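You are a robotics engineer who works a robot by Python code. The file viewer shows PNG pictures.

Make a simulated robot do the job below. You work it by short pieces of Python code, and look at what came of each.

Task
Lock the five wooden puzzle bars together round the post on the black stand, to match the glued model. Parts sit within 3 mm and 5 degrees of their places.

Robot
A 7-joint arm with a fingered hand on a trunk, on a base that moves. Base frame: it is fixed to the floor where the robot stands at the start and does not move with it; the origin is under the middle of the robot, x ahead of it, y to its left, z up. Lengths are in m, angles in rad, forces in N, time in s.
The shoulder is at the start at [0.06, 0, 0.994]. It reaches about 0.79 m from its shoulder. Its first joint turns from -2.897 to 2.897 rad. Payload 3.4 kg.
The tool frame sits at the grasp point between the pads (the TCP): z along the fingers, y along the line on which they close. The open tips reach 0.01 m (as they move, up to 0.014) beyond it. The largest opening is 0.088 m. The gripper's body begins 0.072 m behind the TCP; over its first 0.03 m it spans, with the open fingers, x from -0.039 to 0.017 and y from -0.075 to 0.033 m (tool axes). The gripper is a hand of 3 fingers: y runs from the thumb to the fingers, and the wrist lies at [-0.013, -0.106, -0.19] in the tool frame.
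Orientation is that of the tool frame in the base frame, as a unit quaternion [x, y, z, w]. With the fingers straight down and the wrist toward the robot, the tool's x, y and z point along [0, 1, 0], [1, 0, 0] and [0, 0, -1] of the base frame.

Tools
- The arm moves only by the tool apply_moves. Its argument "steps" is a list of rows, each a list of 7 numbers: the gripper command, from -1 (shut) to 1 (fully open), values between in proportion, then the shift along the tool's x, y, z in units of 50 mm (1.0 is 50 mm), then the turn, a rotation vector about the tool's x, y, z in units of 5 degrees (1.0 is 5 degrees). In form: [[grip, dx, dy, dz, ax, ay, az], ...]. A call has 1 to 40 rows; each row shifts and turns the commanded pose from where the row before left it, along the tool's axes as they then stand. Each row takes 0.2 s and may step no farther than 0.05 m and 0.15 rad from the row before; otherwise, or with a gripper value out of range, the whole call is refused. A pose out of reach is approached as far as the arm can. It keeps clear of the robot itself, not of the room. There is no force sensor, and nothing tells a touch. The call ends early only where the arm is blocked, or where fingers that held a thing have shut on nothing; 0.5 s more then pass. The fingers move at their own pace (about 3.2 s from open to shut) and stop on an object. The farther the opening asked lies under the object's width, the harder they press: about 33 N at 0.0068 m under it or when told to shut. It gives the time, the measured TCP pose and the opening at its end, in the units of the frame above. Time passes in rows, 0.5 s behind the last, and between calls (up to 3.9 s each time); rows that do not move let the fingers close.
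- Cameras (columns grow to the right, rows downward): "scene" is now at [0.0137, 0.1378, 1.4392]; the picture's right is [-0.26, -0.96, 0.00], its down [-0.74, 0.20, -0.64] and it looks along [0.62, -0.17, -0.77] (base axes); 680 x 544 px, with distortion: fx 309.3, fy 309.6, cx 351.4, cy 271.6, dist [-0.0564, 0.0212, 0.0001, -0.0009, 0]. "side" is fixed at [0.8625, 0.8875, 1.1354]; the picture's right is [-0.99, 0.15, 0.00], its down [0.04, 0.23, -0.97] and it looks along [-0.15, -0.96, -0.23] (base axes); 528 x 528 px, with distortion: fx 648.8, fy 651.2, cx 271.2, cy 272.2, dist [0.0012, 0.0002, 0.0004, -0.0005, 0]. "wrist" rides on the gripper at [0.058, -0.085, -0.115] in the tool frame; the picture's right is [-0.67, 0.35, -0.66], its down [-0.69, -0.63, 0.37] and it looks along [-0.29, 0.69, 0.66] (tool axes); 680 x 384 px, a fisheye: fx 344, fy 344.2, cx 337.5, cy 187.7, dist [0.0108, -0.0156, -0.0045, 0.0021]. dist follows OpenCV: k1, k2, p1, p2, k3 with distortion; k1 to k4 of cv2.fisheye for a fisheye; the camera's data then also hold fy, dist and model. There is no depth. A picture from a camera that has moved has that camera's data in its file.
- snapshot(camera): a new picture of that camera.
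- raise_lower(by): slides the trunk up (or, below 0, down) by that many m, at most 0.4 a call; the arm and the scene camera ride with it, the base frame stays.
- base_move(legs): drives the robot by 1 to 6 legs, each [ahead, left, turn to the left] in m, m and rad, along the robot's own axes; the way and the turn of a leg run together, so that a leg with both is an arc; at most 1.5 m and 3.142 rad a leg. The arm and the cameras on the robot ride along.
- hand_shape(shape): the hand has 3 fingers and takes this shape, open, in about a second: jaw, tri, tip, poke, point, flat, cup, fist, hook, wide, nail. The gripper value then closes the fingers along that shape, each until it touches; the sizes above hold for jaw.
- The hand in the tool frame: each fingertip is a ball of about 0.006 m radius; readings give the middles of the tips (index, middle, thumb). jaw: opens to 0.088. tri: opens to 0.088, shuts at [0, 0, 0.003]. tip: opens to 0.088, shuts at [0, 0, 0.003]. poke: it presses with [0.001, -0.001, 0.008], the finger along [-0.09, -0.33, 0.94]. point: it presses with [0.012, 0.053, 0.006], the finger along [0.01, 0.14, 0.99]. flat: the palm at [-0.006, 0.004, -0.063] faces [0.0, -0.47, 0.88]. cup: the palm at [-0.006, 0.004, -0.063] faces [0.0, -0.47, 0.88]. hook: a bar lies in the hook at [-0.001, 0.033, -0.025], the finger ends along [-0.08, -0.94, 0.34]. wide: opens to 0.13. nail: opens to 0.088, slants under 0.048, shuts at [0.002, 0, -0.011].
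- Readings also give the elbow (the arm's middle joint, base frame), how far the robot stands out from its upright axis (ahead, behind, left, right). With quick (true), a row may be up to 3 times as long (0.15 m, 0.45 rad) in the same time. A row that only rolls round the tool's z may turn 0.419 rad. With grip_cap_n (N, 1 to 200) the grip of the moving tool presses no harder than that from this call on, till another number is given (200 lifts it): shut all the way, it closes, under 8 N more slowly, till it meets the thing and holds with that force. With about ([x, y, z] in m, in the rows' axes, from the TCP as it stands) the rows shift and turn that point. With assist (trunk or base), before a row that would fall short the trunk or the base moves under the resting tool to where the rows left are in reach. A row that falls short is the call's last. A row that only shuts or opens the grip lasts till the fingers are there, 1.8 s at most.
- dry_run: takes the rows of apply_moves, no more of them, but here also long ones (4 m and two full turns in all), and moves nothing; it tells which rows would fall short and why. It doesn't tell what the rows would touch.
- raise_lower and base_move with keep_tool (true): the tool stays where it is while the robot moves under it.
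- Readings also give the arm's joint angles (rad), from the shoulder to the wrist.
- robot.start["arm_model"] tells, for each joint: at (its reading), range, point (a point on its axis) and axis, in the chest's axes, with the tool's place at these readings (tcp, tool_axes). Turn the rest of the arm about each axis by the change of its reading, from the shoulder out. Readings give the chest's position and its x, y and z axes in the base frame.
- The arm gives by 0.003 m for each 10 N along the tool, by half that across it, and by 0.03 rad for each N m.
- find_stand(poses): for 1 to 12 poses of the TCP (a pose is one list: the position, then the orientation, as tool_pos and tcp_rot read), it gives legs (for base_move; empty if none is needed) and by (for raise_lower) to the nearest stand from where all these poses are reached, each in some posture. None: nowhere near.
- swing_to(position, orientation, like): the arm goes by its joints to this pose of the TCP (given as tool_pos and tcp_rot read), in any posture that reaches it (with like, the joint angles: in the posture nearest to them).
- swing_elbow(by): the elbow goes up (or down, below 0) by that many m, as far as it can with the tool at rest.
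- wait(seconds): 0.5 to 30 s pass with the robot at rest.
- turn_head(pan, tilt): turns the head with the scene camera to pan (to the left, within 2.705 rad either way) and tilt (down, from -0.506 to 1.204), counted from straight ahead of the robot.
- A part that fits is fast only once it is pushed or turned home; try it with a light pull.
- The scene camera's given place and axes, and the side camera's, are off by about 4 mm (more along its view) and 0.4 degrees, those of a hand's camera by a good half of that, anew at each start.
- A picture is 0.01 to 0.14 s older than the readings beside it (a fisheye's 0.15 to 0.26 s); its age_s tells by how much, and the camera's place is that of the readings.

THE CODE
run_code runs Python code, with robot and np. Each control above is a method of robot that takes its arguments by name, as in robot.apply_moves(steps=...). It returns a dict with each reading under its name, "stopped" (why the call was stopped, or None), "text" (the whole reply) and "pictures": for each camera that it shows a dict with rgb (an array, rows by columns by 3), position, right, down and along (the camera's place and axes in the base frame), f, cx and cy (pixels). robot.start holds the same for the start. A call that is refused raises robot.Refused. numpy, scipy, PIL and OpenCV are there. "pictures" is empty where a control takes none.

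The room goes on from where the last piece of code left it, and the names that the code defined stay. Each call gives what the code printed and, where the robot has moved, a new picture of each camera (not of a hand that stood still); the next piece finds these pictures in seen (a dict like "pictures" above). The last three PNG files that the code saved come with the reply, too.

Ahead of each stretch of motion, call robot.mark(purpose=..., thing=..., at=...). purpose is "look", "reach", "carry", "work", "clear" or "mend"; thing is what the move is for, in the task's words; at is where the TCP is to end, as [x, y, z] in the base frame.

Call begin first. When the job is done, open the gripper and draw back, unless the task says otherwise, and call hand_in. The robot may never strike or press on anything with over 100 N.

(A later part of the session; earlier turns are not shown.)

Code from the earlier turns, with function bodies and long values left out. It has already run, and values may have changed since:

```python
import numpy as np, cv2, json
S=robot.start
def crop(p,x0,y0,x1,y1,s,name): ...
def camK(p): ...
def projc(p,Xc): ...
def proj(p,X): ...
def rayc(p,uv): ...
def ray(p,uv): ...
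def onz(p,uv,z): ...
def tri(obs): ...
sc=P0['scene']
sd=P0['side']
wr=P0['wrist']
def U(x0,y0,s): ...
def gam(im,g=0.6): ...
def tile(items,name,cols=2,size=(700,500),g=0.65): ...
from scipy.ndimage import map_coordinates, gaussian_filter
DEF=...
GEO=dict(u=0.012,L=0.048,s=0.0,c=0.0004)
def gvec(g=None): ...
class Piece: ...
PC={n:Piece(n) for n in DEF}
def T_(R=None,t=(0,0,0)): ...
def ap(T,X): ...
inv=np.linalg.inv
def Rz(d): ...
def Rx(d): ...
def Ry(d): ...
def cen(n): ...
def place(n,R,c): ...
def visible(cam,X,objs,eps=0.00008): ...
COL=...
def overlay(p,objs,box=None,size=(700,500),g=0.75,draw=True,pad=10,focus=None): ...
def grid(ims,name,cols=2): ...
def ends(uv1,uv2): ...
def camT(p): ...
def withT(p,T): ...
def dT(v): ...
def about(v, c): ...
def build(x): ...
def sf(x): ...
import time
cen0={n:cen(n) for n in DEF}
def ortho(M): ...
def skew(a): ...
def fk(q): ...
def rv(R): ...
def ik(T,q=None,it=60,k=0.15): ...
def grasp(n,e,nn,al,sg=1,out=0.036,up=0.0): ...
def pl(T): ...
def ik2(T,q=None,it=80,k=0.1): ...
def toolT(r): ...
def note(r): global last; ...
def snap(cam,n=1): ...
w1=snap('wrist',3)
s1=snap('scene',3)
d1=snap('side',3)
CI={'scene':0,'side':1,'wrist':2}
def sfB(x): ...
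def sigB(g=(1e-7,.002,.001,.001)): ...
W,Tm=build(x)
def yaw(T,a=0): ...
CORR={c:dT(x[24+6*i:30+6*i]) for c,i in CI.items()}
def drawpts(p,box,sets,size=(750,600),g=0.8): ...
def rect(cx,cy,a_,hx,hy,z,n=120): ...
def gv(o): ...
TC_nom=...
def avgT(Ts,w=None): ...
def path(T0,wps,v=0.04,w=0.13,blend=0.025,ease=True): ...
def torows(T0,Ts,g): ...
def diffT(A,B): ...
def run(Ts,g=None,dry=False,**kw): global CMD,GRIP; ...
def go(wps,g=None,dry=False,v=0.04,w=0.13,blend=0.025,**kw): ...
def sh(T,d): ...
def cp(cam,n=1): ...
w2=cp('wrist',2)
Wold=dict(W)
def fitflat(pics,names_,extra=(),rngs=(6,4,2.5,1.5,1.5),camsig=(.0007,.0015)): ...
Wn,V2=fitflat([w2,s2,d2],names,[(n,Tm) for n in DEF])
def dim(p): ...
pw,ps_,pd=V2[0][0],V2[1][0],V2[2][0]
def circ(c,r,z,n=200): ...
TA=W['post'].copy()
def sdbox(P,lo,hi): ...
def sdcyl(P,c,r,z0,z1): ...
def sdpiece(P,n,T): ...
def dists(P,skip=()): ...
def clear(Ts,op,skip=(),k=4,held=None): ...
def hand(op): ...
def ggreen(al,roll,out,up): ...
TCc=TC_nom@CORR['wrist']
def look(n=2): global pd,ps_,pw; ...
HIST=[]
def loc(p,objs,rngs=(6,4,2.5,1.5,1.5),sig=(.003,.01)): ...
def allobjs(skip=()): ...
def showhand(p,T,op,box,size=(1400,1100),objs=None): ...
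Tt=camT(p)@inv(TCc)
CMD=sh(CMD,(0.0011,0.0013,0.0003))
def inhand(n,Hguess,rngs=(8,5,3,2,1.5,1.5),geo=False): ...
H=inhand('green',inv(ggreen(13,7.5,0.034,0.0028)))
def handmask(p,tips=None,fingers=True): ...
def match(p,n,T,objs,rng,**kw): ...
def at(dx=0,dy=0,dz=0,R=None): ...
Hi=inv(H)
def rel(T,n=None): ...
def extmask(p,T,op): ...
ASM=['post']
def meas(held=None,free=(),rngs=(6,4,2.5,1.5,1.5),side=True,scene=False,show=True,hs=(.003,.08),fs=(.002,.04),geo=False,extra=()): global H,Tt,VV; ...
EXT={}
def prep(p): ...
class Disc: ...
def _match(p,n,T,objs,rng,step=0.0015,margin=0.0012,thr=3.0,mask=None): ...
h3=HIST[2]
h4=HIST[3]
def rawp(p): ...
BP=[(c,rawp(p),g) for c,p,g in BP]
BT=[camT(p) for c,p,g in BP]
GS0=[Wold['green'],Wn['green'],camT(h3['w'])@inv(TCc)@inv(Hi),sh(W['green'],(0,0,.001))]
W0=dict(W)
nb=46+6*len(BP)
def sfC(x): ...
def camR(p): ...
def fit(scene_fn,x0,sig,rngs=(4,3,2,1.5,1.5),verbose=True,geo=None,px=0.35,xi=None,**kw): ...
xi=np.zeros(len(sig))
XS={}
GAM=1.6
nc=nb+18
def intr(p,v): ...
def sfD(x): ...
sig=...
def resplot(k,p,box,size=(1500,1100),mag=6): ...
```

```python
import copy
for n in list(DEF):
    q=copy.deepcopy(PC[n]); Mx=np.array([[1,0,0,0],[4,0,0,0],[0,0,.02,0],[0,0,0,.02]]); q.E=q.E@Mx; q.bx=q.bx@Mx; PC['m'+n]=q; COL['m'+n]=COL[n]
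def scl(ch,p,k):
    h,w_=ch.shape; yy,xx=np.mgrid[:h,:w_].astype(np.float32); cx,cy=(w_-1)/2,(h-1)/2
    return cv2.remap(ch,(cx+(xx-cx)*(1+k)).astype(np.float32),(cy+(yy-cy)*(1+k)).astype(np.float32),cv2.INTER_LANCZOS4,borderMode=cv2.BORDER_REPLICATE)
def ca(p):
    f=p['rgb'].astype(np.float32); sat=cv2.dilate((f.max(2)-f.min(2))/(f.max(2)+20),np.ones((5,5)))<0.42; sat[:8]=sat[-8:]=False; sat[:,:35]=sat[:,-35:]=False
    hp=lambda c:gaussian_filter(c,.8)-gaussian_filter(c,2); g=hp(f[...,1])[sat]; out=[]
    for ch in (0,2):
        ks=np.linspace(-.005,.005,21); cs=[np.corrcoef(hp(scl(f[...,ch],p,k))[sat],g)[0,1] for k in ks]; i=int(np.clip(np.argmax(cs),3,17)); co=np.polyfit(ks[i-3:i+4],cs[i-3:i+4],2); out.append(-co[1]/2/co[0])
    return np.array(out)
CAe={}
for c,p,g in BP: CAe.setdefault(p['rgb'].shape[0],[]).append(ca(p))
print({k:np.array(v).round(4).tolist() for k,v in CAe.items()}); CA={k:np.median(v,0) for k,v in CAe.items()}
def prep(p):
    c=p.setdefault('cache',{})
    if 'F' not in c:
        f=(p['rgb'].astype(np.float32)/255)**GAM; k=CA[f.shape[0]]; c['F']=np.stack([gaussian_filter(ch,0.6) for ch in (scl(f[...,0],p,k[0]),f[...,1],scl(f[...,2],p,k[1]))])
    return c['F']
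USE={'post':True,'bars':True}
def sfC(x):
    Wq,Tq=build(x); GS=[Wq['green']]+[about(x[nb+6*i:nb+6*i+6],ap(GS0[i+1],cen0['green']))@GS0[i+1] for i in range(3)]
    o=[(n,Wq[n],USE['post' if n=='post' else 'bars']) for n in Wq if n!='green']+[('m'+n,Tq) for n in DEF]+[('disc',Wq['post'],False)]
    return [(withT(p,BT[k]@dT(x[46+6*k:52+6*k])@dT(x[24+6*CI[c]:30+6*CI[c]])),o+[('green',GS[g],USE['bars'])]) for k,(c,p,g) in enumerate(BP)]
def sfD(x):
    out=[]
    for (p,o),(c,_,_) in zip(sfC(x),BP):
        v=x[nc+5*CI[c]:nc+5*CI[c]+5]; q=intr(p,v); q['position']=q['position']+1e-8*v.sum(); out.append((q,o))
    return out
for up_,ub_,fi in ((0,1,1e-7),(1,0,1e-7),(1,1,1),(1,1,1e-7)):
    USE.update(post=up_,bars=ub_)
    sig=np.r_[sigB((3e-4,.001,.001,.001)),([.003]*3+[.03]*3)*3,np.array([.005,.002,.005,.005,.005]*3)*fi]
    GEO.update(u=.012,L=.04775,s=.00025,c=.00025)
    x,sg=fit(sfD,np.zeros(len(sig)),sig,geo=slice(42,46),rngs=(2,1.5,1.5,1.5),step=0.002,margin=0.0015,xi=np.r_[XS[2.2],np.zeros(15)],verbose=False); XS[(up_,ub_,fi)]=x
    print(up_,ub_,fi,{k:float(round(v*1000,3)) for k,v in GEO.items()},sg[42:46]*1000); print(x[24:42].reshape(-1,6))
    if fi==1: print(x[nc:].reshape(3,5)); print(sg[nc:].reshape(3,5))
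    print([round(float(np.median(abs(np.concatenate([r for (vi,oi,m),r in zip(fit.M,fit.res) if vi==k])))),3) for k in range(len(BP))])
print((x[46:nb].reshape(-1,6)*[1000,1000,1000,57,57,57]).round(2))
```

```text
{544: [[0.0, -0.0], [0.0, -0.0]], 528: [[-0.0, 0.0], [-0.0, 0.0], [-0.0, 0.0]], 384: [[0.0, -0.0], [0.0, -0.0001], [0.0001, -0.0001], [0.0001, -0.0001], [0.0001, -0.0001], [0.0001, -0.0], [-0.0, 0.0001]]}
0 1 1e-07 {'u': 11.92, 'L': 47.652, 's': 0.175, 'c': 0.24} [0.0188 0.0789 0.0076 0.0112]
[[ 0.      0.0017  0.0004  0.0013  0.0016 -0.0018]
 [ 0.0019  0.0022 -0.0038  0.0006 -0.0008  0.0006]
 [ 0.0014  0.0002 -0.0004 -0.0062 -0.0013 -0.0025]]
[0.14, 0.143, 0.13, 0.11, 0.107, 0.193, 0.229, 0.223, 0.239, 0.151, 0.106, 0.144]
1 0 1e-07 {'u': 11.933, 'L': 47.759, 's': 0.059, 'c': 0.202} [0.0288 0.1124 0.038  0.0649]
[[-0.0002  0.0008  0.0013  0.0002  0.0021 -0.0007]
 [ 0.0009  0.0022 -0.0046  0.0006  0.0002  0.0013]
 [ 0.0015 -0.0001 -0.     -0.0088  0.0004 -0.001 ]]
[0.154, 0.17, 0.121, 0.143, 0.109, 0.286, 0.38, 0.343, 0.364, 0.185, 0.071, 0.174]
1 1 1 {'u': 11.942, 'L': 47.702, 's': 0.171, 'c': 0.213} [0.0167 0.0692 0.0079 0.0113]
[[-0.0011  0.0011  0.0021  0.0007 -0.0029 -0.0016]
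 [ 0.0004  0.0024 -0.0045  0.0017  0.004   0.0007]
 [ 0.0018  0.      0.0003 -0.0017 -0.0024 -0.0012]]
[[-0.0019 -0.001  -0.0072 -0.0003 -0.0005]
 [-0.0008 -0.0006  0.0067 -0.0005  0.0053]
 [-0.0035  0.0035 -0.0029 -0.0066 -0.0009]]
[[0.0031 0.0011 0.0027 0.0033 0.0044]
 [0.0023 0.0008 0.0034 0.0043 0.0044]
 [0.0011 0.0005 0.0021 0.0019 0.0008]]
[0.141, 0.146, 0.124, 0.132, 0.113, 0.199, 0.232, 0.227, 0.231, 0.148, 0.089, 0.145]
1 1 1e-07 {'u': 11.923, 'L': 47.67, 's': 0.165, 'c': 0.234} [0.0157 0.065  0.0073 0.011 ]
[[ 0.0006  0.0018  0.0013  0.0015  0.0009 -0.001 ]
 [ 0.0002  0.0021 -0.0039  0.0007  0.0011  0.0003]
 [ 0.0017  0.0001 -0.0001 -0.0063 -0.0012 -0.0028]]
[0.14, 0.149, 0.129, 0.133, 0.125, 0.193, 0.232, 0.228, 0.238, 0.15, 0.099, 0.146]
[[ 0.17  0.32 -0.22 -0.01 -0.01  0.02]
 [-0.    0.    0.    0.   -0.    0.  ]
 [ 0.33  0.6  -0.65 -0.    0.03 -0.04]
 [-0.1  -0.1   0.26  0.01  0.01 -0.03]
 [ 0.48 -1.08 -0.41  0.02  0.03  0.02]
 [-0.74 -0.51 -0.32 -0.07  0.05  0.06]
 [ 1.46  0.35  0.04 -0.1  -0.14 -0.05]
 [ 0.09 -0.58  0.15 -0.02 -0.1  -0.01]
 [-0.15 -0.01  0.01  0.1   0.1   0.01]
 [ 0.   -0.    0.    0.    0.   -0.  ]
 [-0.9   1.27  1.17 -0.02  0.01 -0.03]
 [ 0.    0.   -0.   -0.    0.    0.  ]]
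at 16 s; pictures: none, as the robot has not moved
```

```python
def prep(p):
    c=p.setdefault('cache',{})
    if 'F' not in c:
        f=(p['rgb'].astype(np.float32)/255)**GAM; c['F']=np.stack([gaussian_filter(f[...,k],0.6) for k in range(3)])
    return c['F']
def sfC(x):
    Wq,Tq=build(x); GS=[Wq['green']]+[about(x[nb+6*i:nb+6*i+6],ap(GS0[i+1],cen0['green']))@GS0[i+1] for i in range(3)]
    o=[(n,Wq[n]) for n in Wq if n!='green']+[(n,Tq,False) for n in DEF]
    return [(withT(p,BT[k]@dT(x[46+6*k:52+6*k])@dT(x[24+6*CI[c]:30+6*CI[c]])),o+[('green',GS[g])]) for k,(c,p,g) in enumerate(BP)]
for fi in (1,1e-7):
    sig=np.r_[sigB((3e-4,.001,.001,.001)),([.003]*3+[.03]*3)*3,np.array([.005,.002,.005,.005,.005]*3)*fi]
    GEO.update(u=.012,L=.04775,s=.00025,c=.00025)
    x,sg=fit(sfD,np.zeros(len(sig)),sig,geo=slice(42,46),rngs=(2,1.5,1.5,1.5),step=0.002,margin=0.0015,xi=np.r_[XS[2.2],np.zeros(15)],verbose=False); XS[('n',fi)]=x
    print(fi,{k:float(round(v*1000,3)) for k,v in GEO.items()},sg[42:46]*1000); print(x[24:42].reshape(-1,6))
    if fi==1: print(x[nc:].reshape(3,5)); print(sg[nc:].reshape(3,5))
    print([round(float(np.median(abs(np.concatenate([r for (vi,oi,m),r in zip(fit.M,fit.res) if vi==k])))),3) for k in range(len(BP))])
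    Wq,_=build(x); print(ap(Wq['post'],cen('post')),yaw(Wq['post']),ap(Wq['red'],cen('red')))
print((x[46:nb].reshape(-1,6)*[1000,1000,1000,57,57,57]).round(2))
grid([np.hstack([resplot(10,BP[10][1],np.array((140,110,370,375)),size=(900,1000),mag=10),resplot(11,BP[11][1],np.array((285,235,355,325)),size=(700,1000),mag=5)])],'a.png',1)
```

```text
1 {'u': 12.003, 'L': 47.765, 's': 0.205, 'c': 0.176} [0.0194 0.0712 0.0115 0.0132]
[[-0.0003  0.0014  0.0022  0.0014 -0.0014 -0.0015]
 [ 0.0002  0.0022 -0.0053  0.0008  0.0023  0.0006]
 [ 0.0019 -0.0001  0.0001 -0.0031 -0.0001 -0.0031]]
[[-0.0022 -0.0006 -0.0041 -0.0006 -0.0011]
 [ 0.0009 -0.0007  0.0026  0.0007  0.0013]
 [-0.002   0.0005 -0.0001 -0.0049 -0.0029]]
[[0.0031 0.0013 0.0028 0.0035 0.0046]
 [0.0025 0.0012 0.0038 0.0044 0.0045]
 [0.0014 0.0008 0.0024 0.0023 0.001 ]]
[0.124, 0.125, 0.124, 0.12, 0.113, 0.145, 0.139, 0.138, 0.134, 0.13, 0.079, 0.121]
[ 0.6053 -0.1853  0.8431] -93.02098879572345 [0.9084 0.029  0.7946]
1e-07 {'u': 11.993, 'L': 47.717, 's': 0.215, 'c': 0.181} [0.0184 0.0671 0.011  0.0132]
[[ 0.0011  0.0022  0.0014  0.0019  0.     -0.0011]
 [-0.0002  0.0022 -0.0041  0.0008  0.0016  0.0001]
 [ 0.0019  0.0001 -0.0004 -0.0059 -0.0016 -0.0039]]
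[0.123, 0.126, 0.125, 0.123, 0.118, 0.147, 0.148, 0.143, 0.152, 0.125, 0.084, 0.122]
[ 0.6053 -0.1846  0.843 ] -92.9421467029346 [0.9083 0.0299 0.7946]
[[ 0.16  0.32 -0.22 -0.01 -0.    0.02]
 [-0.    0.    0.   -0.   -0.    0.  ]
 [ 0.21  0.68 -0.53  0.    0.03 -0.  ]
 [-0.03 -0.05  0.26  0.02  0.   -0.03]
 [ 0.28 -1.02 -0.26  0.03  0.02  0.08]
 [-0.42 -0.69 -0.11 -0.1  -0.01 -0.01]
 [ 1.54  0.23 -0.32 -0.11 -0.08 -0.12]
 [ 0.25 -0.67 -0.24 -0.02 -0.06 -0.08]
 [-0.34  0.16  0.42  0.13  0.08  0.09]
 [ 0.   -0.    0.    0.    0.   -0.  ]
 [-0.87  1.34  1.   -0.02 -0.   -0.01]
 [ 0.    0.   -0.   -0.    0.    0.  ]]
at 16 s; pictures: a.png
```

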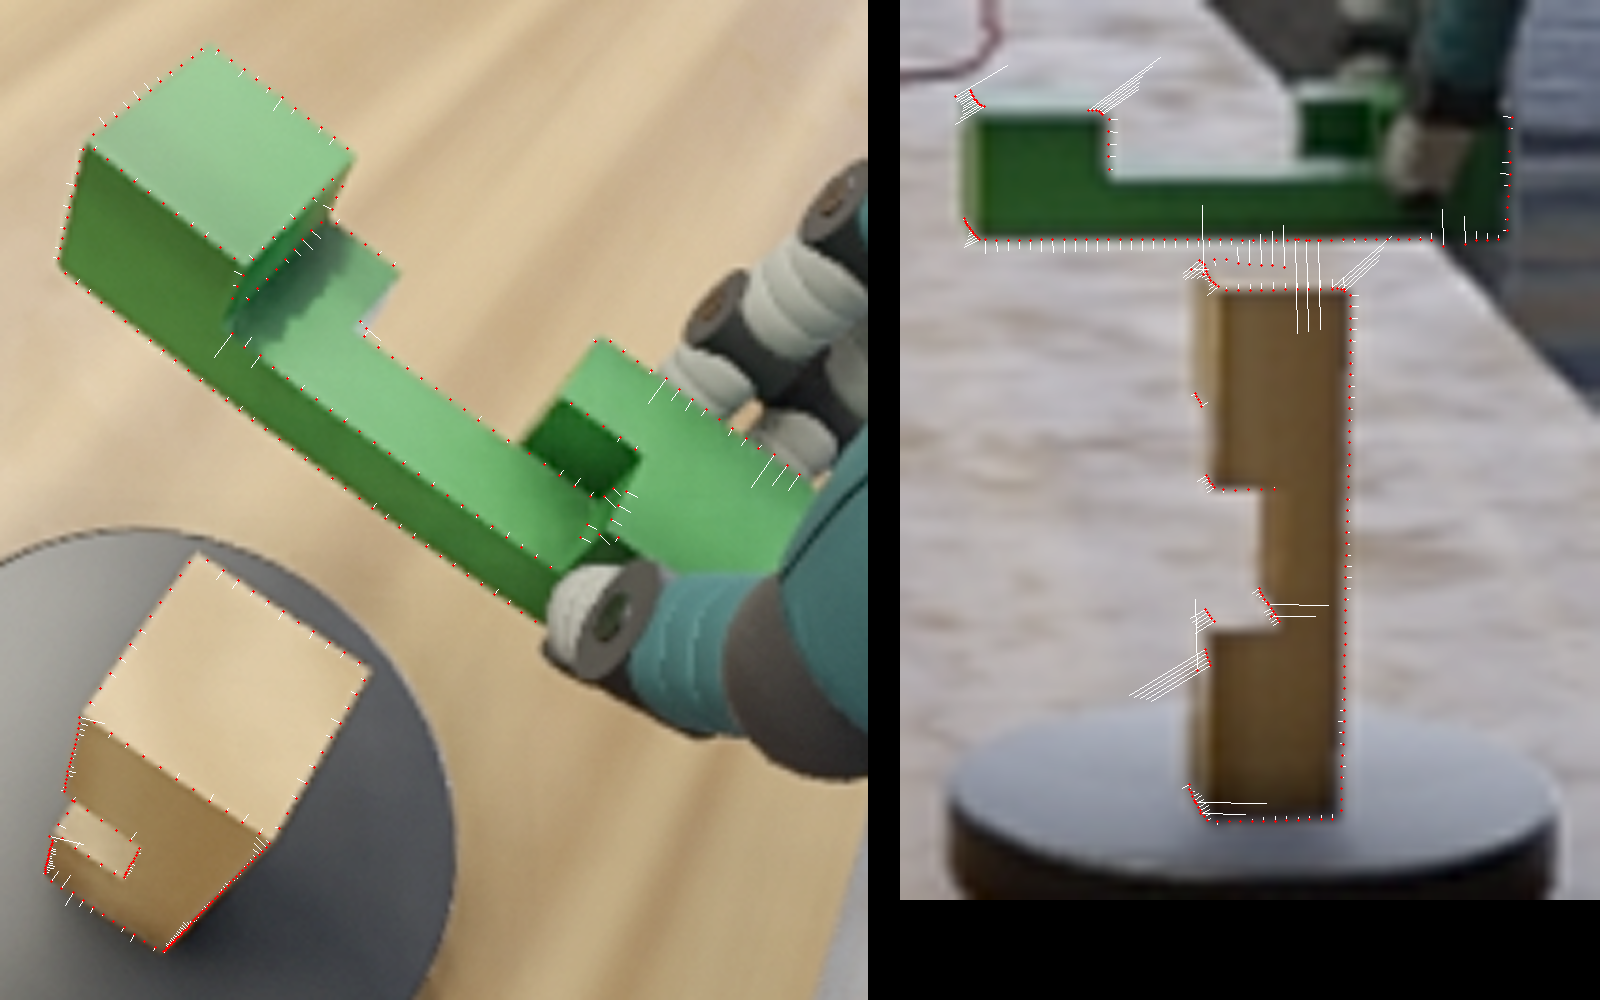

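```python
GEO.update(u=.012,L=.0478,s=.0002,c=.0002)
sig=np.r_[sigB((1e-7,)*4),([.003]*3+[.03]*3)*3]
x,sg=fit(sfC,np.zeros(len(sig)),sig,rngs=(1.5,1.5),step=0.002,margin=0.0015,xi=np.r_[x[:42],0,0,0,0,x[46:nc]],verbose=False)
CORR={c:dT(x[24+6*i:30+6*i]) for c,i in CI.items()}; TCc=TC_nom@CORR['wrist']
Wq,_=build(x); Tm=sh(Tm,ap(Wq['red'],cen('red'))-ap(W['red'],cen('red'))); Wq['green']=W['green']; W=Wq; TA=W['post'].copy()
for n in DEF:
    pc=PC[n]; NN=[]
    for e,cv in zip(pc.E,pc.conv):
        m_=(e[0]+e[1])@gvec()/2; a_=np.argmax(abs((e[1]-e[0])@gvec())); b_,c_=[k for k in range(3) if k!=a_]; E3=np.eye(3)
        for sb in(-1,1):
            for sc2 in(-1,1):
                ins=sdpiece((m_+5e-5*(sb*E3[b_]+sc2*E3[c_]+.3*E3[a_]))[None],n,np.eye(4))[0]<=0
                if ins==cv: nn=np.array([sb*E3[b_],sc2*E3[c_]])*(-1 if cv else 1)
        NN.append(nn)
    pc.NN=np.array(NN)
class Sub:
    def __init__(s,pc,keep): s.pc=pc; s.keep=keep
    def samples(s,step,margin):
        P,D,I=s.pc.samples(step,max(margin,0.0025)); k=s.keep[I]; return P[k],D[k],I[k]
def match(p,n,T,objs,rng,**kw):
    if p.get('cam')=='side' and n in DEF:
        v=p['position']-ap(T,cen(n)); v/=np.linalg.norm(v); NW=PC[n].NN@T[:3,:3].T; d=NW@v
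        keep=(d.max(1)>0.55)&~((d>0)&(d<0.3)&(abs(NW[...,2])<0.7)).any(1); PC['tmp']=Sub(PC[n],keep)
        m=_match(p,'tmp',T,objs,rng,**kw)
        if m: m['n']=n
        return m
    return _match(p,n,T,objs,rng,mask=p.get('mask_'+n),**kw)
look(); meas('green',show=False); Hi=inv(H)
OFF=np.zeros(3)
robot.mark(purpose='carry',thing='green puzzle bar',at=(at()@Hi)[:3,3].tolist())
r=go([at(26,0,8)@Hi,at(16,0,1)@Hi],v=0.025,blend=0.01)
look(); meas('green',side=False,show=False); meas('green')
```

```text
fit: 0/green n244 0.09, 0/post n214 0.08, 1/green n105 0.11, 1/post n97 0.06
cam adj(model axes) [-0.14 -0.2  -1.9 ] [-0.02  0.01  0.03] | tool-cmd [ 0.5   0.61 -1.29] [0.25 0.19 0.05]
  green [30.66 -0.48 70.59] [ 0.42  0.94 -1.66]
  slip (piece axes) [ 0.27 -0.88 -0.23] [-0.1   0.35  0.05]
t 17.5 pos [0.5725, -0.2107, 0.8353] gap 0.0183 q [-0.166, 0.082, -0.529, 2.201, -1.044, 0.696, 2.119] stopped None
  rows 5 read-cmd [ 0.8 -0.2 -2.1] [ 0.31 -0.34 -0.27]
fit: 0/green n157 0.08, 0/post n213 0.10
cam adj(model axes) [2.74 0.97 0.71] [ 0.01 -0.03  0.03] | tool-cmd [1.37 1.75 0.16] [ 0.25  0.25 -0.29]
  green [17.66  1.8   1.19] [ 0.13  0.25 -0.38]
  slip (piece axes) [ 0.14  0.03 -0.1 ] [-0.12  0.   -0.09]
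fit: 0/green n158 0.08, 0/post n213 0.11, 1/green n77 0.91, 1/post n63 0.07
cam adj(model axes) [2.79 0.99 0.61] [ 0.   -0.    0.06] | tool-cmd [1.43 1.77 0.06] [ 0.24  0.29 -0.26]
  green [17.78  1.84  0.97] [ 0.17  0.27 -0.31]
  slip (piece axes) [ 0.09  0.02 -0.12] [ 0.05 -0.02  0.04]
at 18 s; pictures: scene, wrist, side, a.png
```

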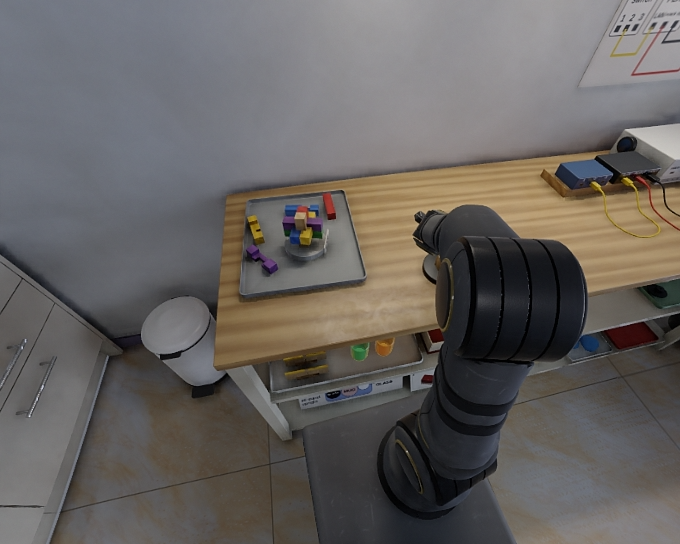

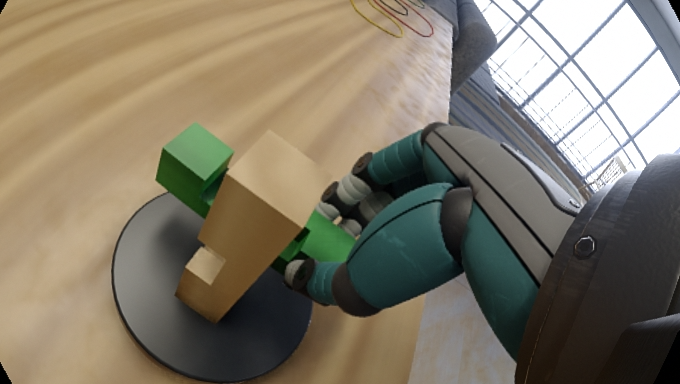

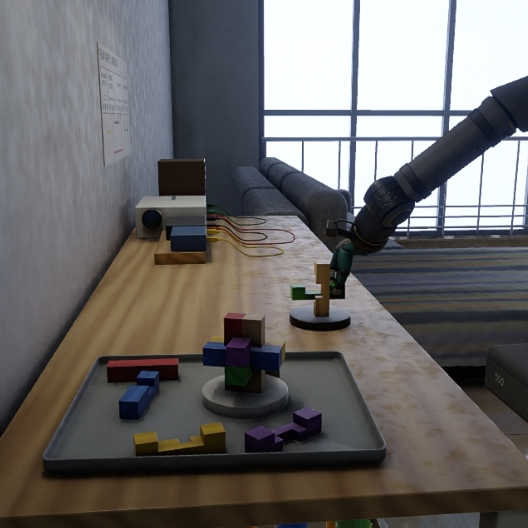

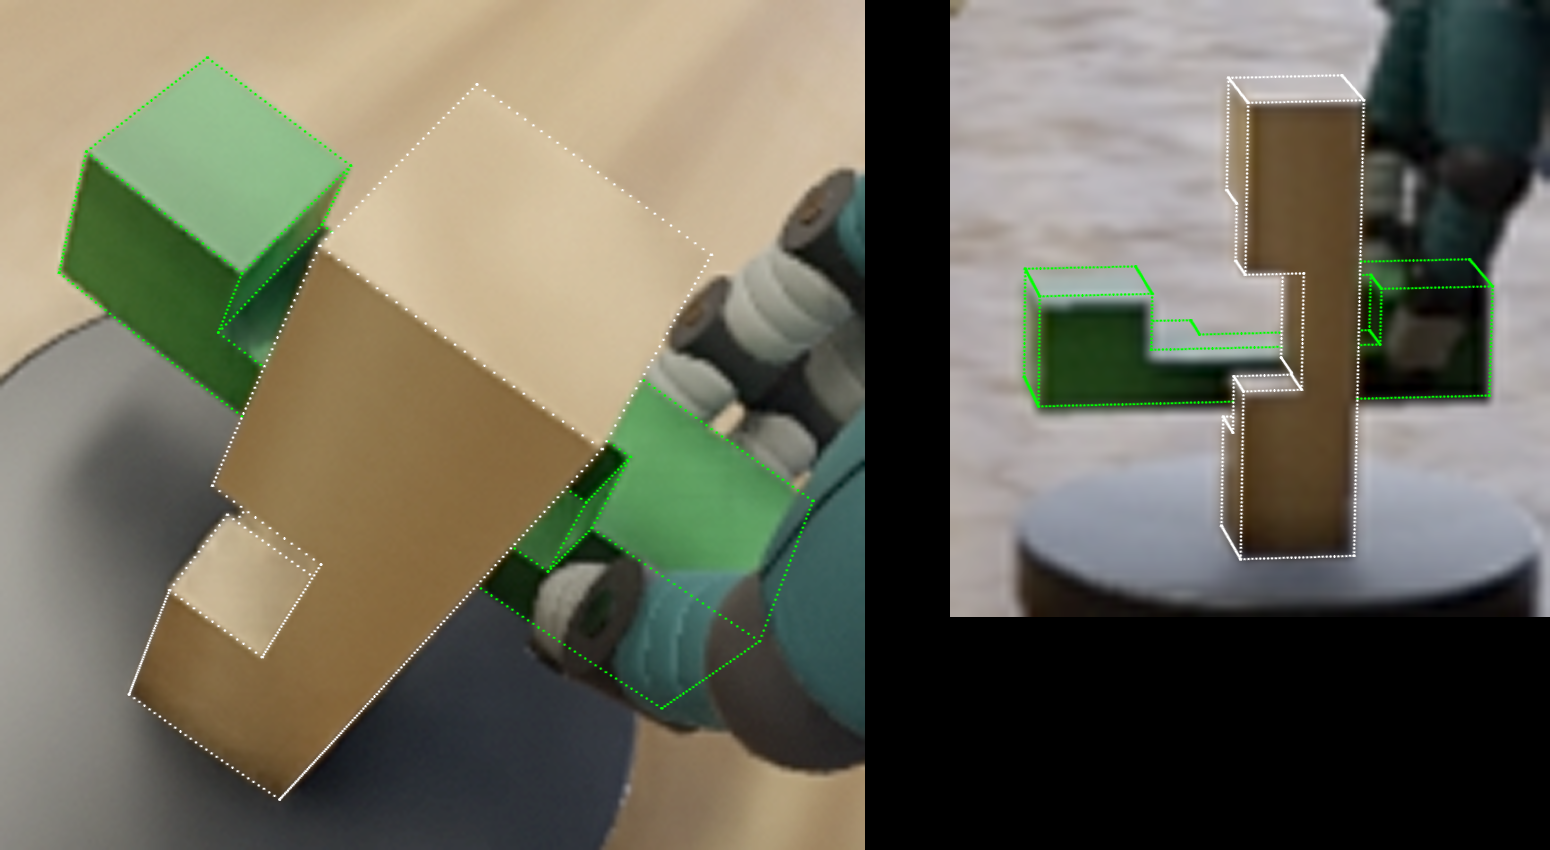

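```python
look(); print([q['age_s'] for q in (pw,pd)]); meas('green',side=False,show=False); meas('green')
```

```text
[0.207, 0.027]
fit: 0/green n157 0.10, 0/post n213 0.10
cam adj(model axes) [2.75 0.98 0.71] [ 0.   -0.04  0.05] | tool-cmd [1.38 1.76 0.16] [ 0.25  0.25 -0.28]
  green [17.66  1.81  1.19] [ 0.12  0.27 -0.36]
  slip (piece axes) [-0.08 -0.02  0.11] [-0.05  0.04 -0.04]
fit: 0/green n158 0.09, 0/post n213 0.10, 1/green n77 0.89, 1/post n63 0.07
cam adj(model axes) [2.8  1.   0.61] [-0.01  0.    0.08] | tool-cmd [1.44 1.78 0.06] [ 0.24  0.29 -0.24]
  green [17.78  1.86  0.96] [ 0.13  0.29 -0.32]
  slip (piece axes) [ 0.09  0.03 -0.12] [ 0.02 -0.02  0.01]
at 18 s; pictures: a.png
```

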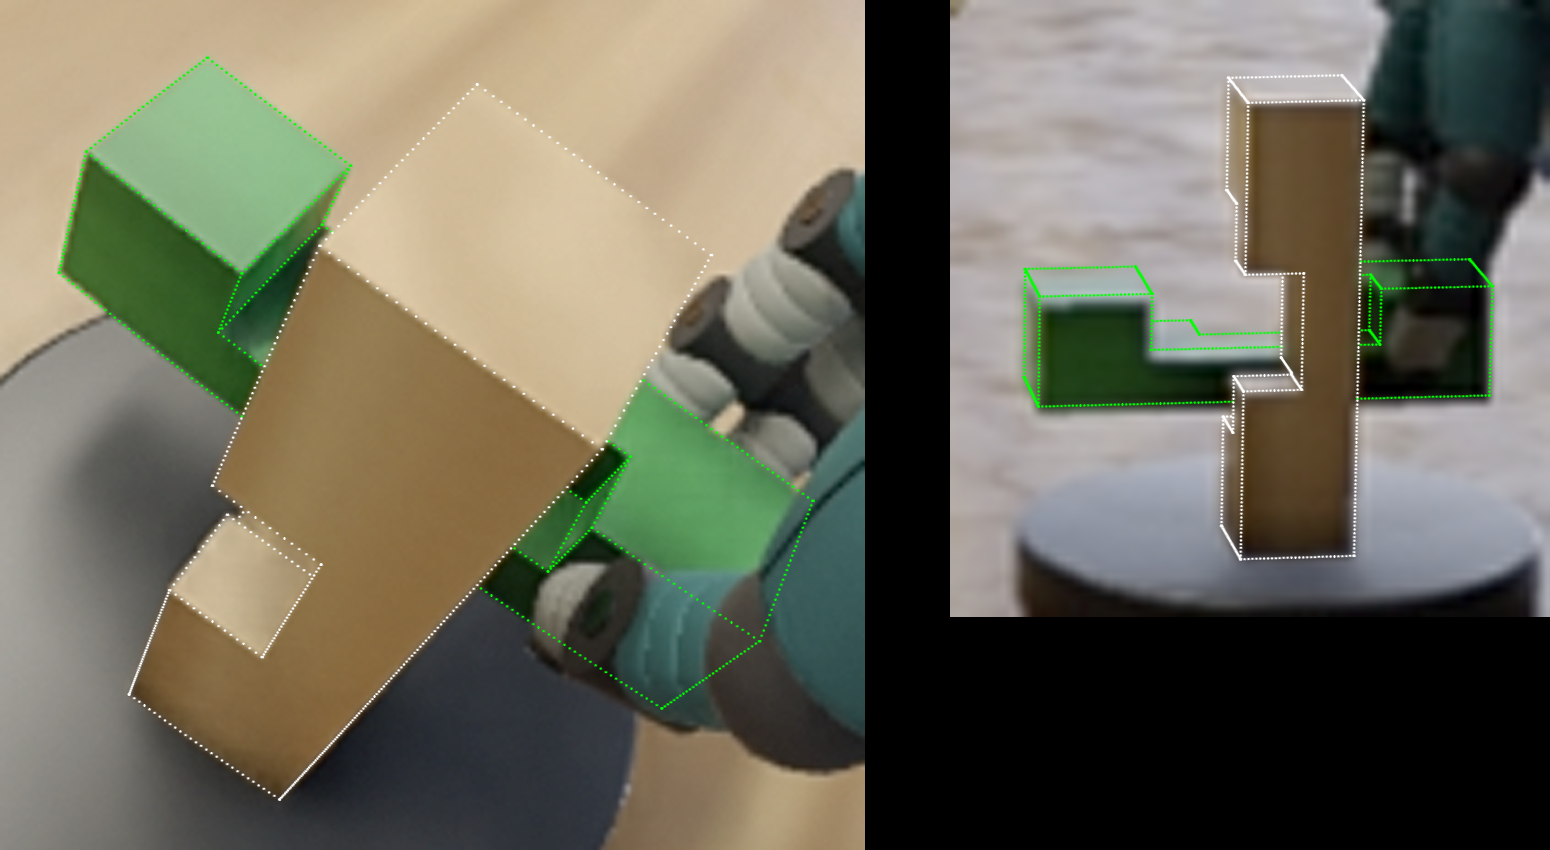

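```python
note(robot.wait(seconds=0.5)); look(); meas('green',side=False,show=False); meas('green')
```

```text
t 18.0 pos [0.5724, -0.2105, 0.8352] gap 0.0183 q [-0.166, 0.082, -0.529, 2.201, -1.042, 0.696, 2.119] stopped None
fit: 0/green n158 0.09, 0/post n215 0.09
cam adj(model axes) [ 0.89  0.94 -0.95] [ 0.02 -0.01  0.08] | tool-cmd [-0.64  1.66 -1.63] [ 0.23  0.3  -0.24]
  green [15.61  1.71 -0.61] [ 0.11  0.34 -0.34]
  slip (piece axes) [-0.09 -0.03  0.13] [-0.02  0.03 -0.02]
fit: 0/green n159 0.09, 0/post n215 0.08, 1/green n83 0.14, 1/post n63 0.08
cam adj(model axes) [ 0.9   0.96 -0.95] [ 0.02 -0.01  0.1 ] | tool-cmd [-0.63  1.68 -1.64] [ 0.24  0.31 -0.22]
  green [15.62  1.73 -0.64] [ 0.18  0.34 -0.28]
  slip (piece axes) [ 0.02  0.   -0.03] [ 0.07 -0.    0.04]
at 18 s; pictures: scene, wrist, side, a.png
```

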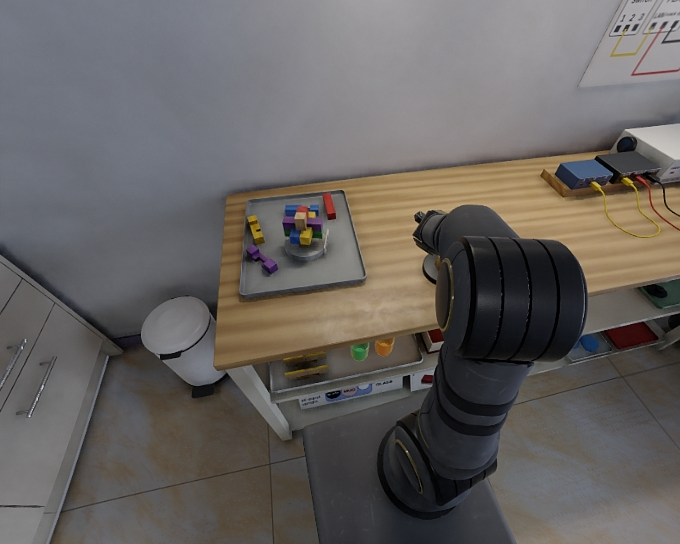

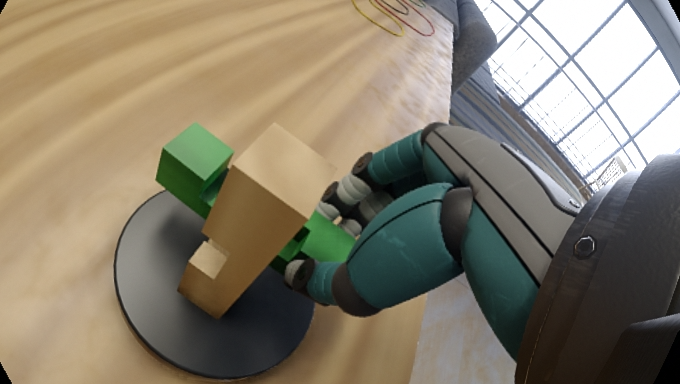

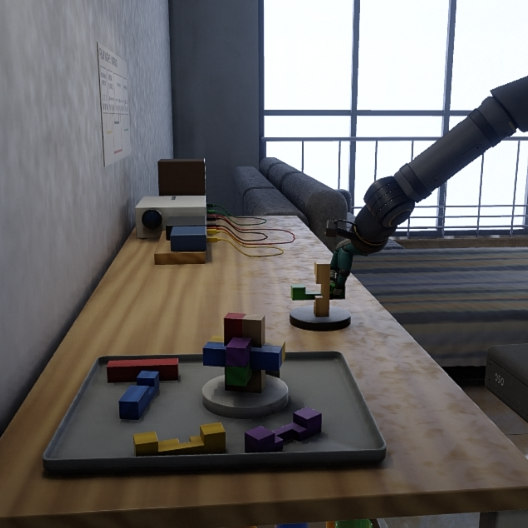

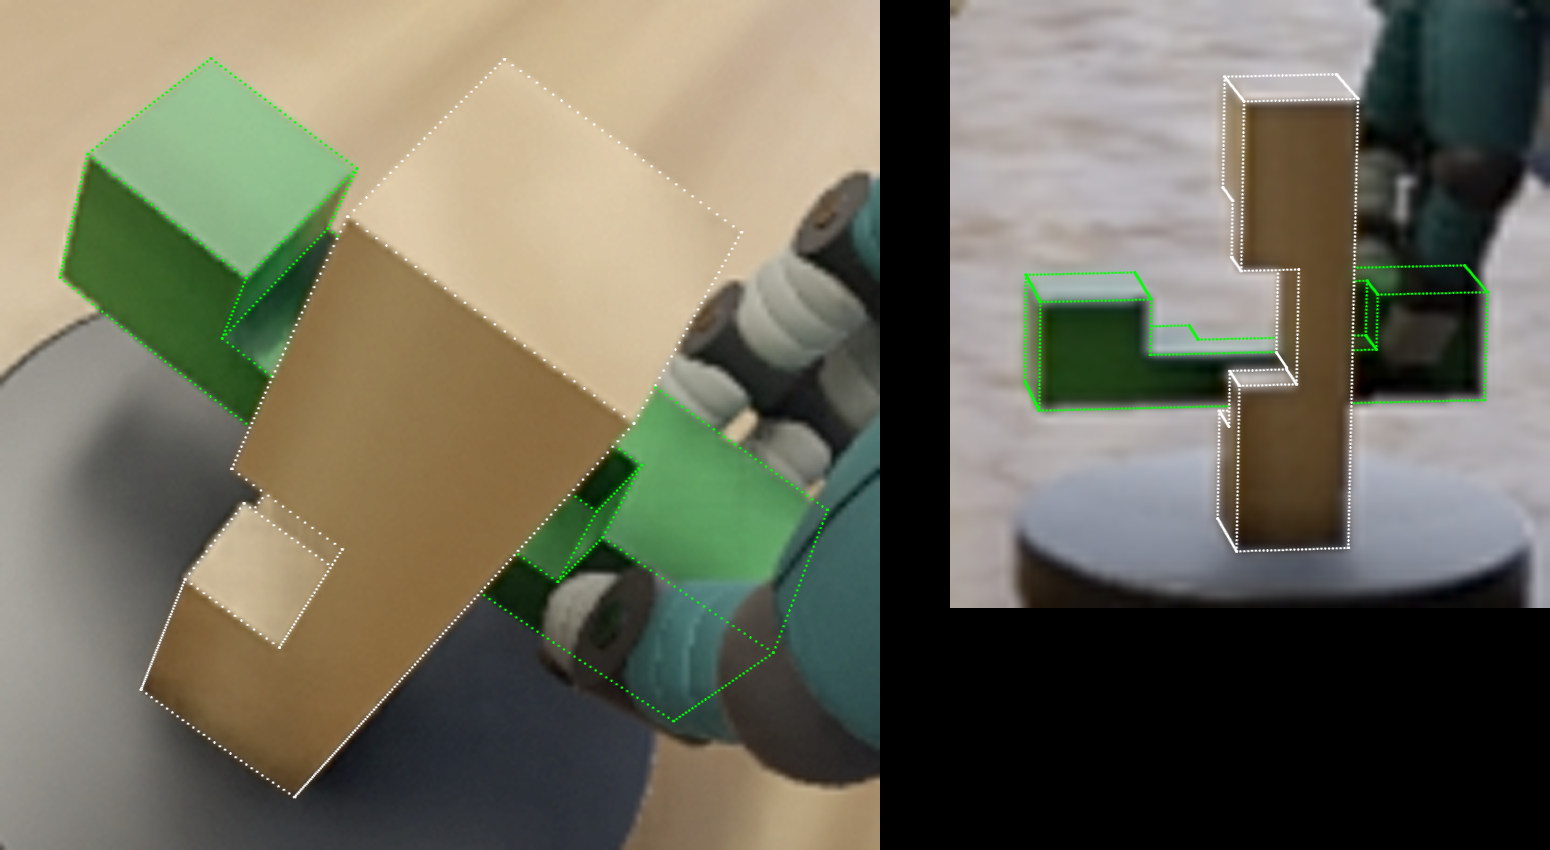

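```python
def mv(n,targets,v=0.004,w=0.05,blend=0.001,g=None,**kw):
    if isinstance(targets,np.ndarray): targets=[targets]
    Ts=path(CMD,[t@inv(W[n])@CMD for t in targets],v=v,w=w,blend=blend); return run(Ts+[Ts[-1]],g,**kw)
r=mv('green',at(12.6,0,0),v=0.002); look(); meas('green',show=False)
```

```text
t 19.1 pos [0.5716, -0.2086, 0.8381] gap 0.0183 q [-0.175, 0.068, -0.525, 2.213, -1.063, 0.705, 2.129] stopped None
  rows 4 read-cmd [ 1.4 -1.1 -0. ] [ 0.12 -0.38  0.07]
fit: 0/green n166 0.12, 0/post n219 0.10, 1/green n82 0.11, 1/post n66 0.09
cam adj(model axes) [ 1.04  0.8  -1.58] [ 0.09  0.01 -0.  ] | tool-cmd [-0.18  1.9  -0.92] [ 0.34  0.12 -0.01]
  green [12.89  0.24  0.87] [ 0.05 -0.17  0.17]
  slip (piece axes) [-0.07 -0.01  0.08] [-0.04  0.01 -0.04]
at 19 s; pictures: scene, wrist, side
```

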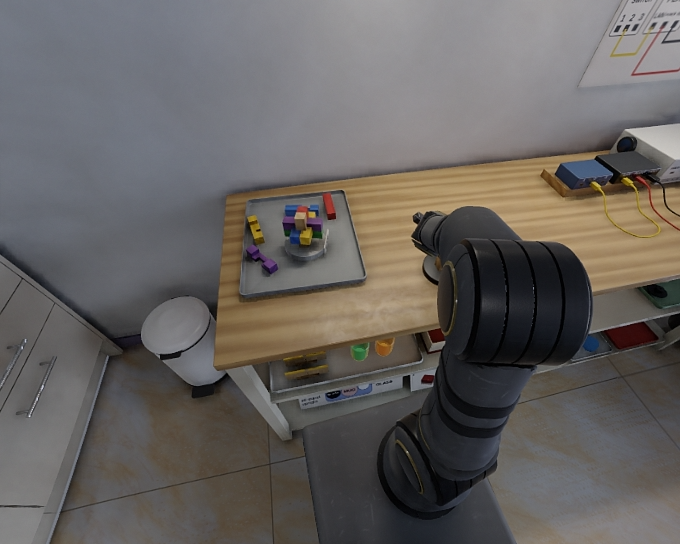

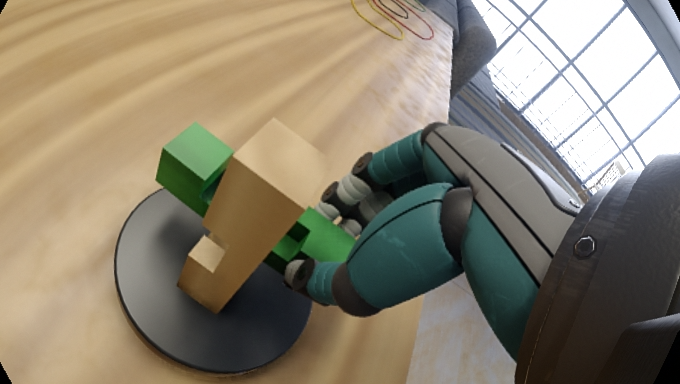

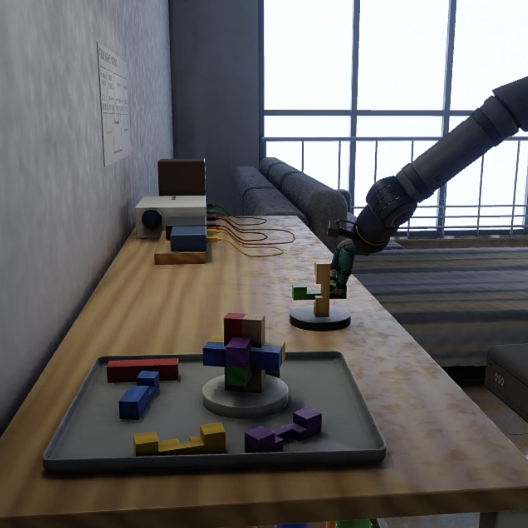

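```python
robot.mark(purpose='work',thing='green puzzle bar',at=(at()@Hi)[:3,3].tolist())
r=mv('green',[at(12.2,0.1,0.25),at(10.4,0.1,0.2)],v=0.001,blend=0.0003); look(); meas('green',show=False)
```

```text
t 20.3 pos [0.5699, -0.2055, 0.8363] gap 0.0179 q [-0.178, 0.065, -0.522, 2.22, -1.066, 0.71, 2.138] stopped None
  rows 5 read-cmd [-0.3 -0.6 -1.2] [-0.06 -0.43  0.24]
fit: 0/green n166 0.10, 0/post n219 0.08, 1/green n82 0.09, 1/post n66 0.10
cam adj(model axes) [-0.01  1.89 -1.02] [0.04 0.01 0.02] | tool-cmd [ 0.49  1.37 -0.94] [0.4  0.   0.26]
  green [10.98 -0.4   0.11] [ 0.1  -0.11  0.3 ]
  slip (piece axes) [ 0.07  0.02 -0.11] [0.03 0.01 0.02]
at 20 s; pictures: scene, wrist, side
```

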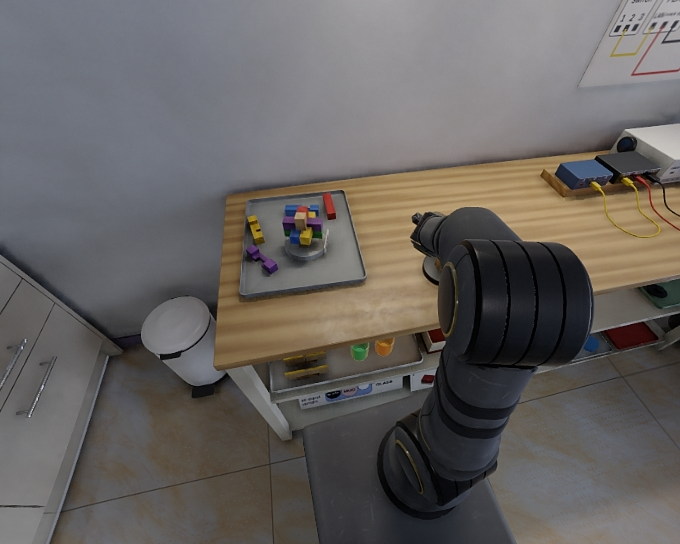

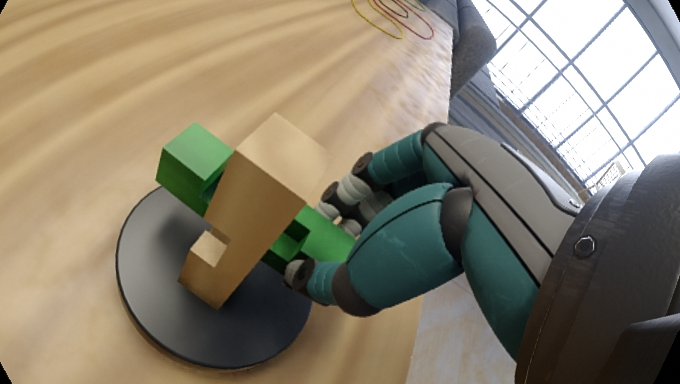

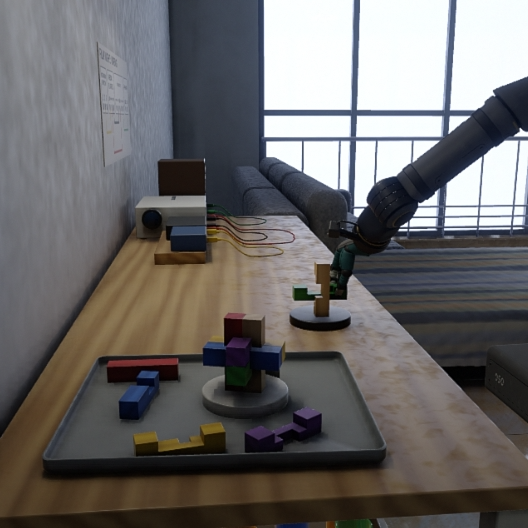

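```python
r=mv('green',at(7,-0.1,0),v=0.002); look(); meas('green',show=False)
if abs(rel(W['green'],'green')[0][0]-7)<1.2:
    r=mv('green',at(1.2,0,-0.1),v=0.003); look(); meas('green')
```

```text
t 21.6 pos [0.5702, -0.2034, 0.8369] gap 0.0176 q [-0.187, 0.066, -0.515, 2.22, -1.061, 0.726, 2.155] stopped None
  rows 5 read-cmd [-0.5 -2.6 -0.5] [-0.13 -0.55  0.08]
fit: 0/green n175 0.11, 0/post n219 0.09, 1/green n83 0.17, 1/post n67 0.09
cam adj(model axes) [ 0.5   2.02 -1.79] [-0.01  0.13  0.06] | tool-cmd [ 0.16  1.84 -1.39] [ 0.49 -0.11 -0.02]
  green [ 7.95 -0.18 -0.61] [-0.13  0.38 -2.48]
  slip (piece axes) [ 1.11 -0.55 -0.22] [-0.21  0.48 -2.2 ]
t 22.6 pos [0.5723, -0.1965, 0.8374] gap 0.0183 q [-0.192, 0.044, -0.51, 2.241, -1.087, 0.71, 2.149] stopped None
  rows 4 read-cmd [ 1.2 -1.  -0.5] [ 0.12 -0.43 -0.11]
fit: 0/green n198 0.10, 0/post n218 0.08, 1/green n75 0.22, 1/post n65 0.10
cam adj(model axes) [ 1.79  0.97 -0.45] [-0.02  0.25 -0.23] | tool-cmd [ 0.94  2.02 -1.14] [ 0.46  0.24 -0.41]
  green [ 1.44 -0.42 -0.17] [-0.56  0.48  1.26]
  slip (piece axes) [-0.78 -0.59 -0.3 ] [-0.54  0.16  1.65]
at 23 s; pictures: scene, wrist, side, a.png
```

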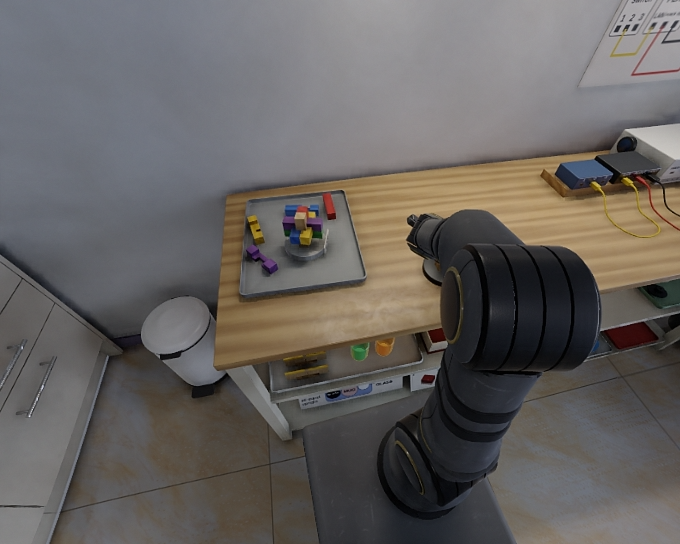

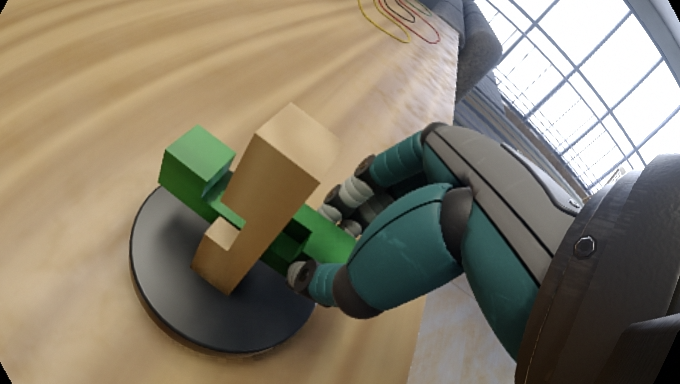

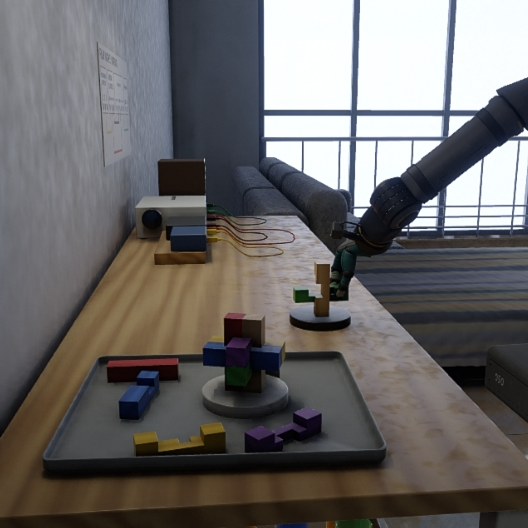

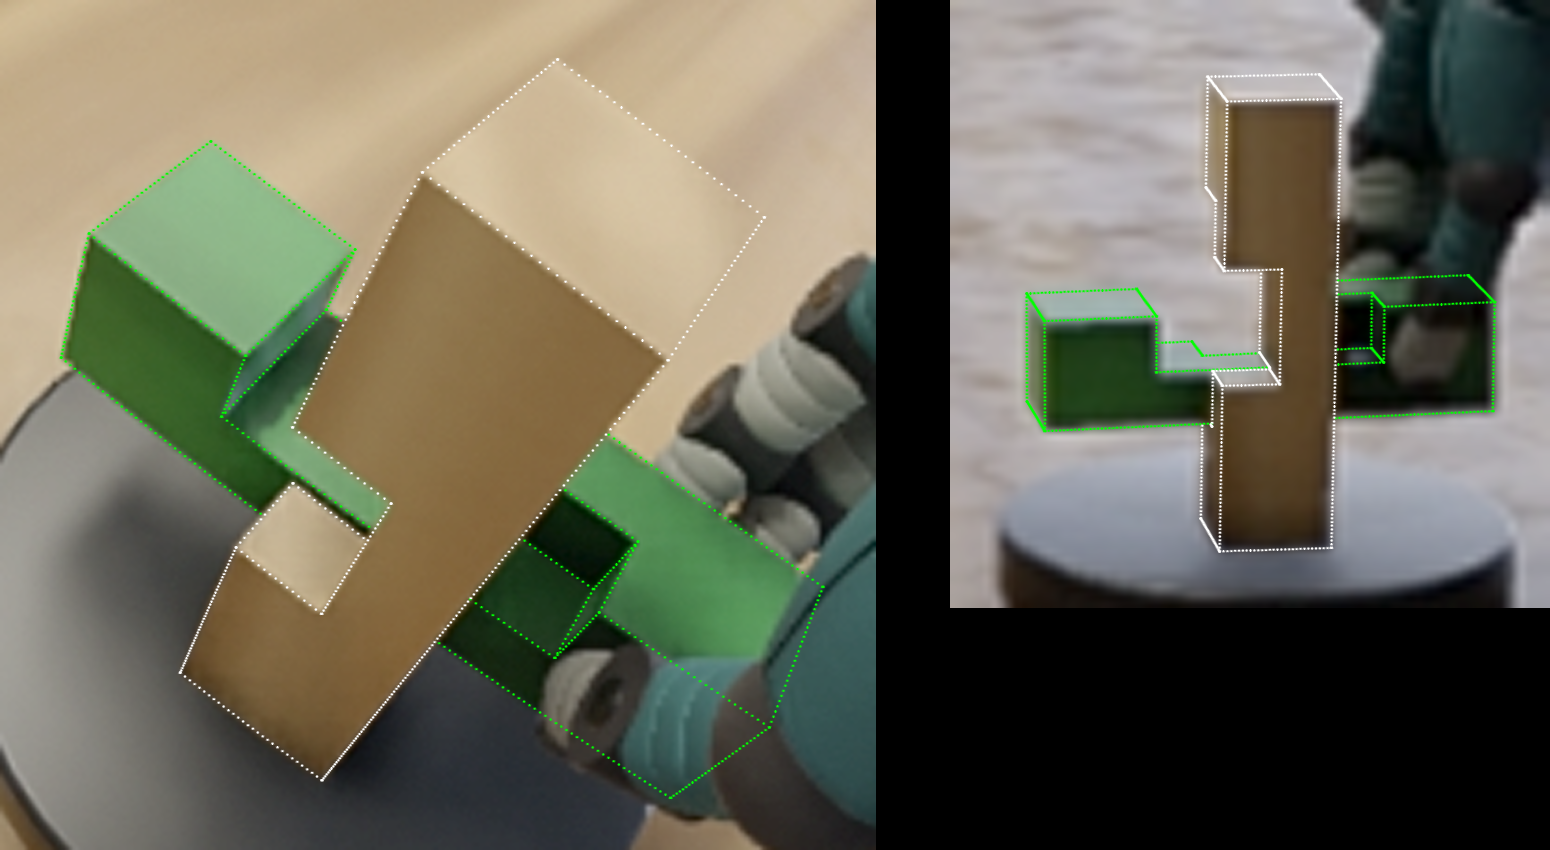

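```python
r=mv('green',at(-0.7,0,-0.3),v=0.001); look(); meas('green',show=False); print(last['fingertips'])
```

```text
t 24.1 pos [0.5729, -0.1945, 0.8371] gap 0.0182 q [-0.201, 0.052, -0.503, 2.239, -1.094, 0.735, 2.189] stopped None
  rows 6 read-cmd [ 1.3 -1.9 -0.3] [-0.03 -0.2  -0.17]
fit: 0/green n188 0.11, 0/post n219 0.08, 1/green n75 0.09, 1/post n65 0.10
cam adj(model axes) [ 0.53  0.55 -0.7 ] [0.14 0.11 0.1 ] | tool-cmd [ 0.96  1.56 -0.89] [ 0.18  0.12 -0.03]
  green [-0.14 -0.59 -0.36] [-0.65  0.05 -0.58]
  slip (piece axes) [ 0.79 -0.12 -0.13] [-0.36  0.17 -0.96]
[[0.0045, 0.016, 0.0035], [-0.009, 0.0166, 0.0024], [-0.0001, -0.0158, 0.0022]]
at 24 s; pictures: scene, wrist, side
```

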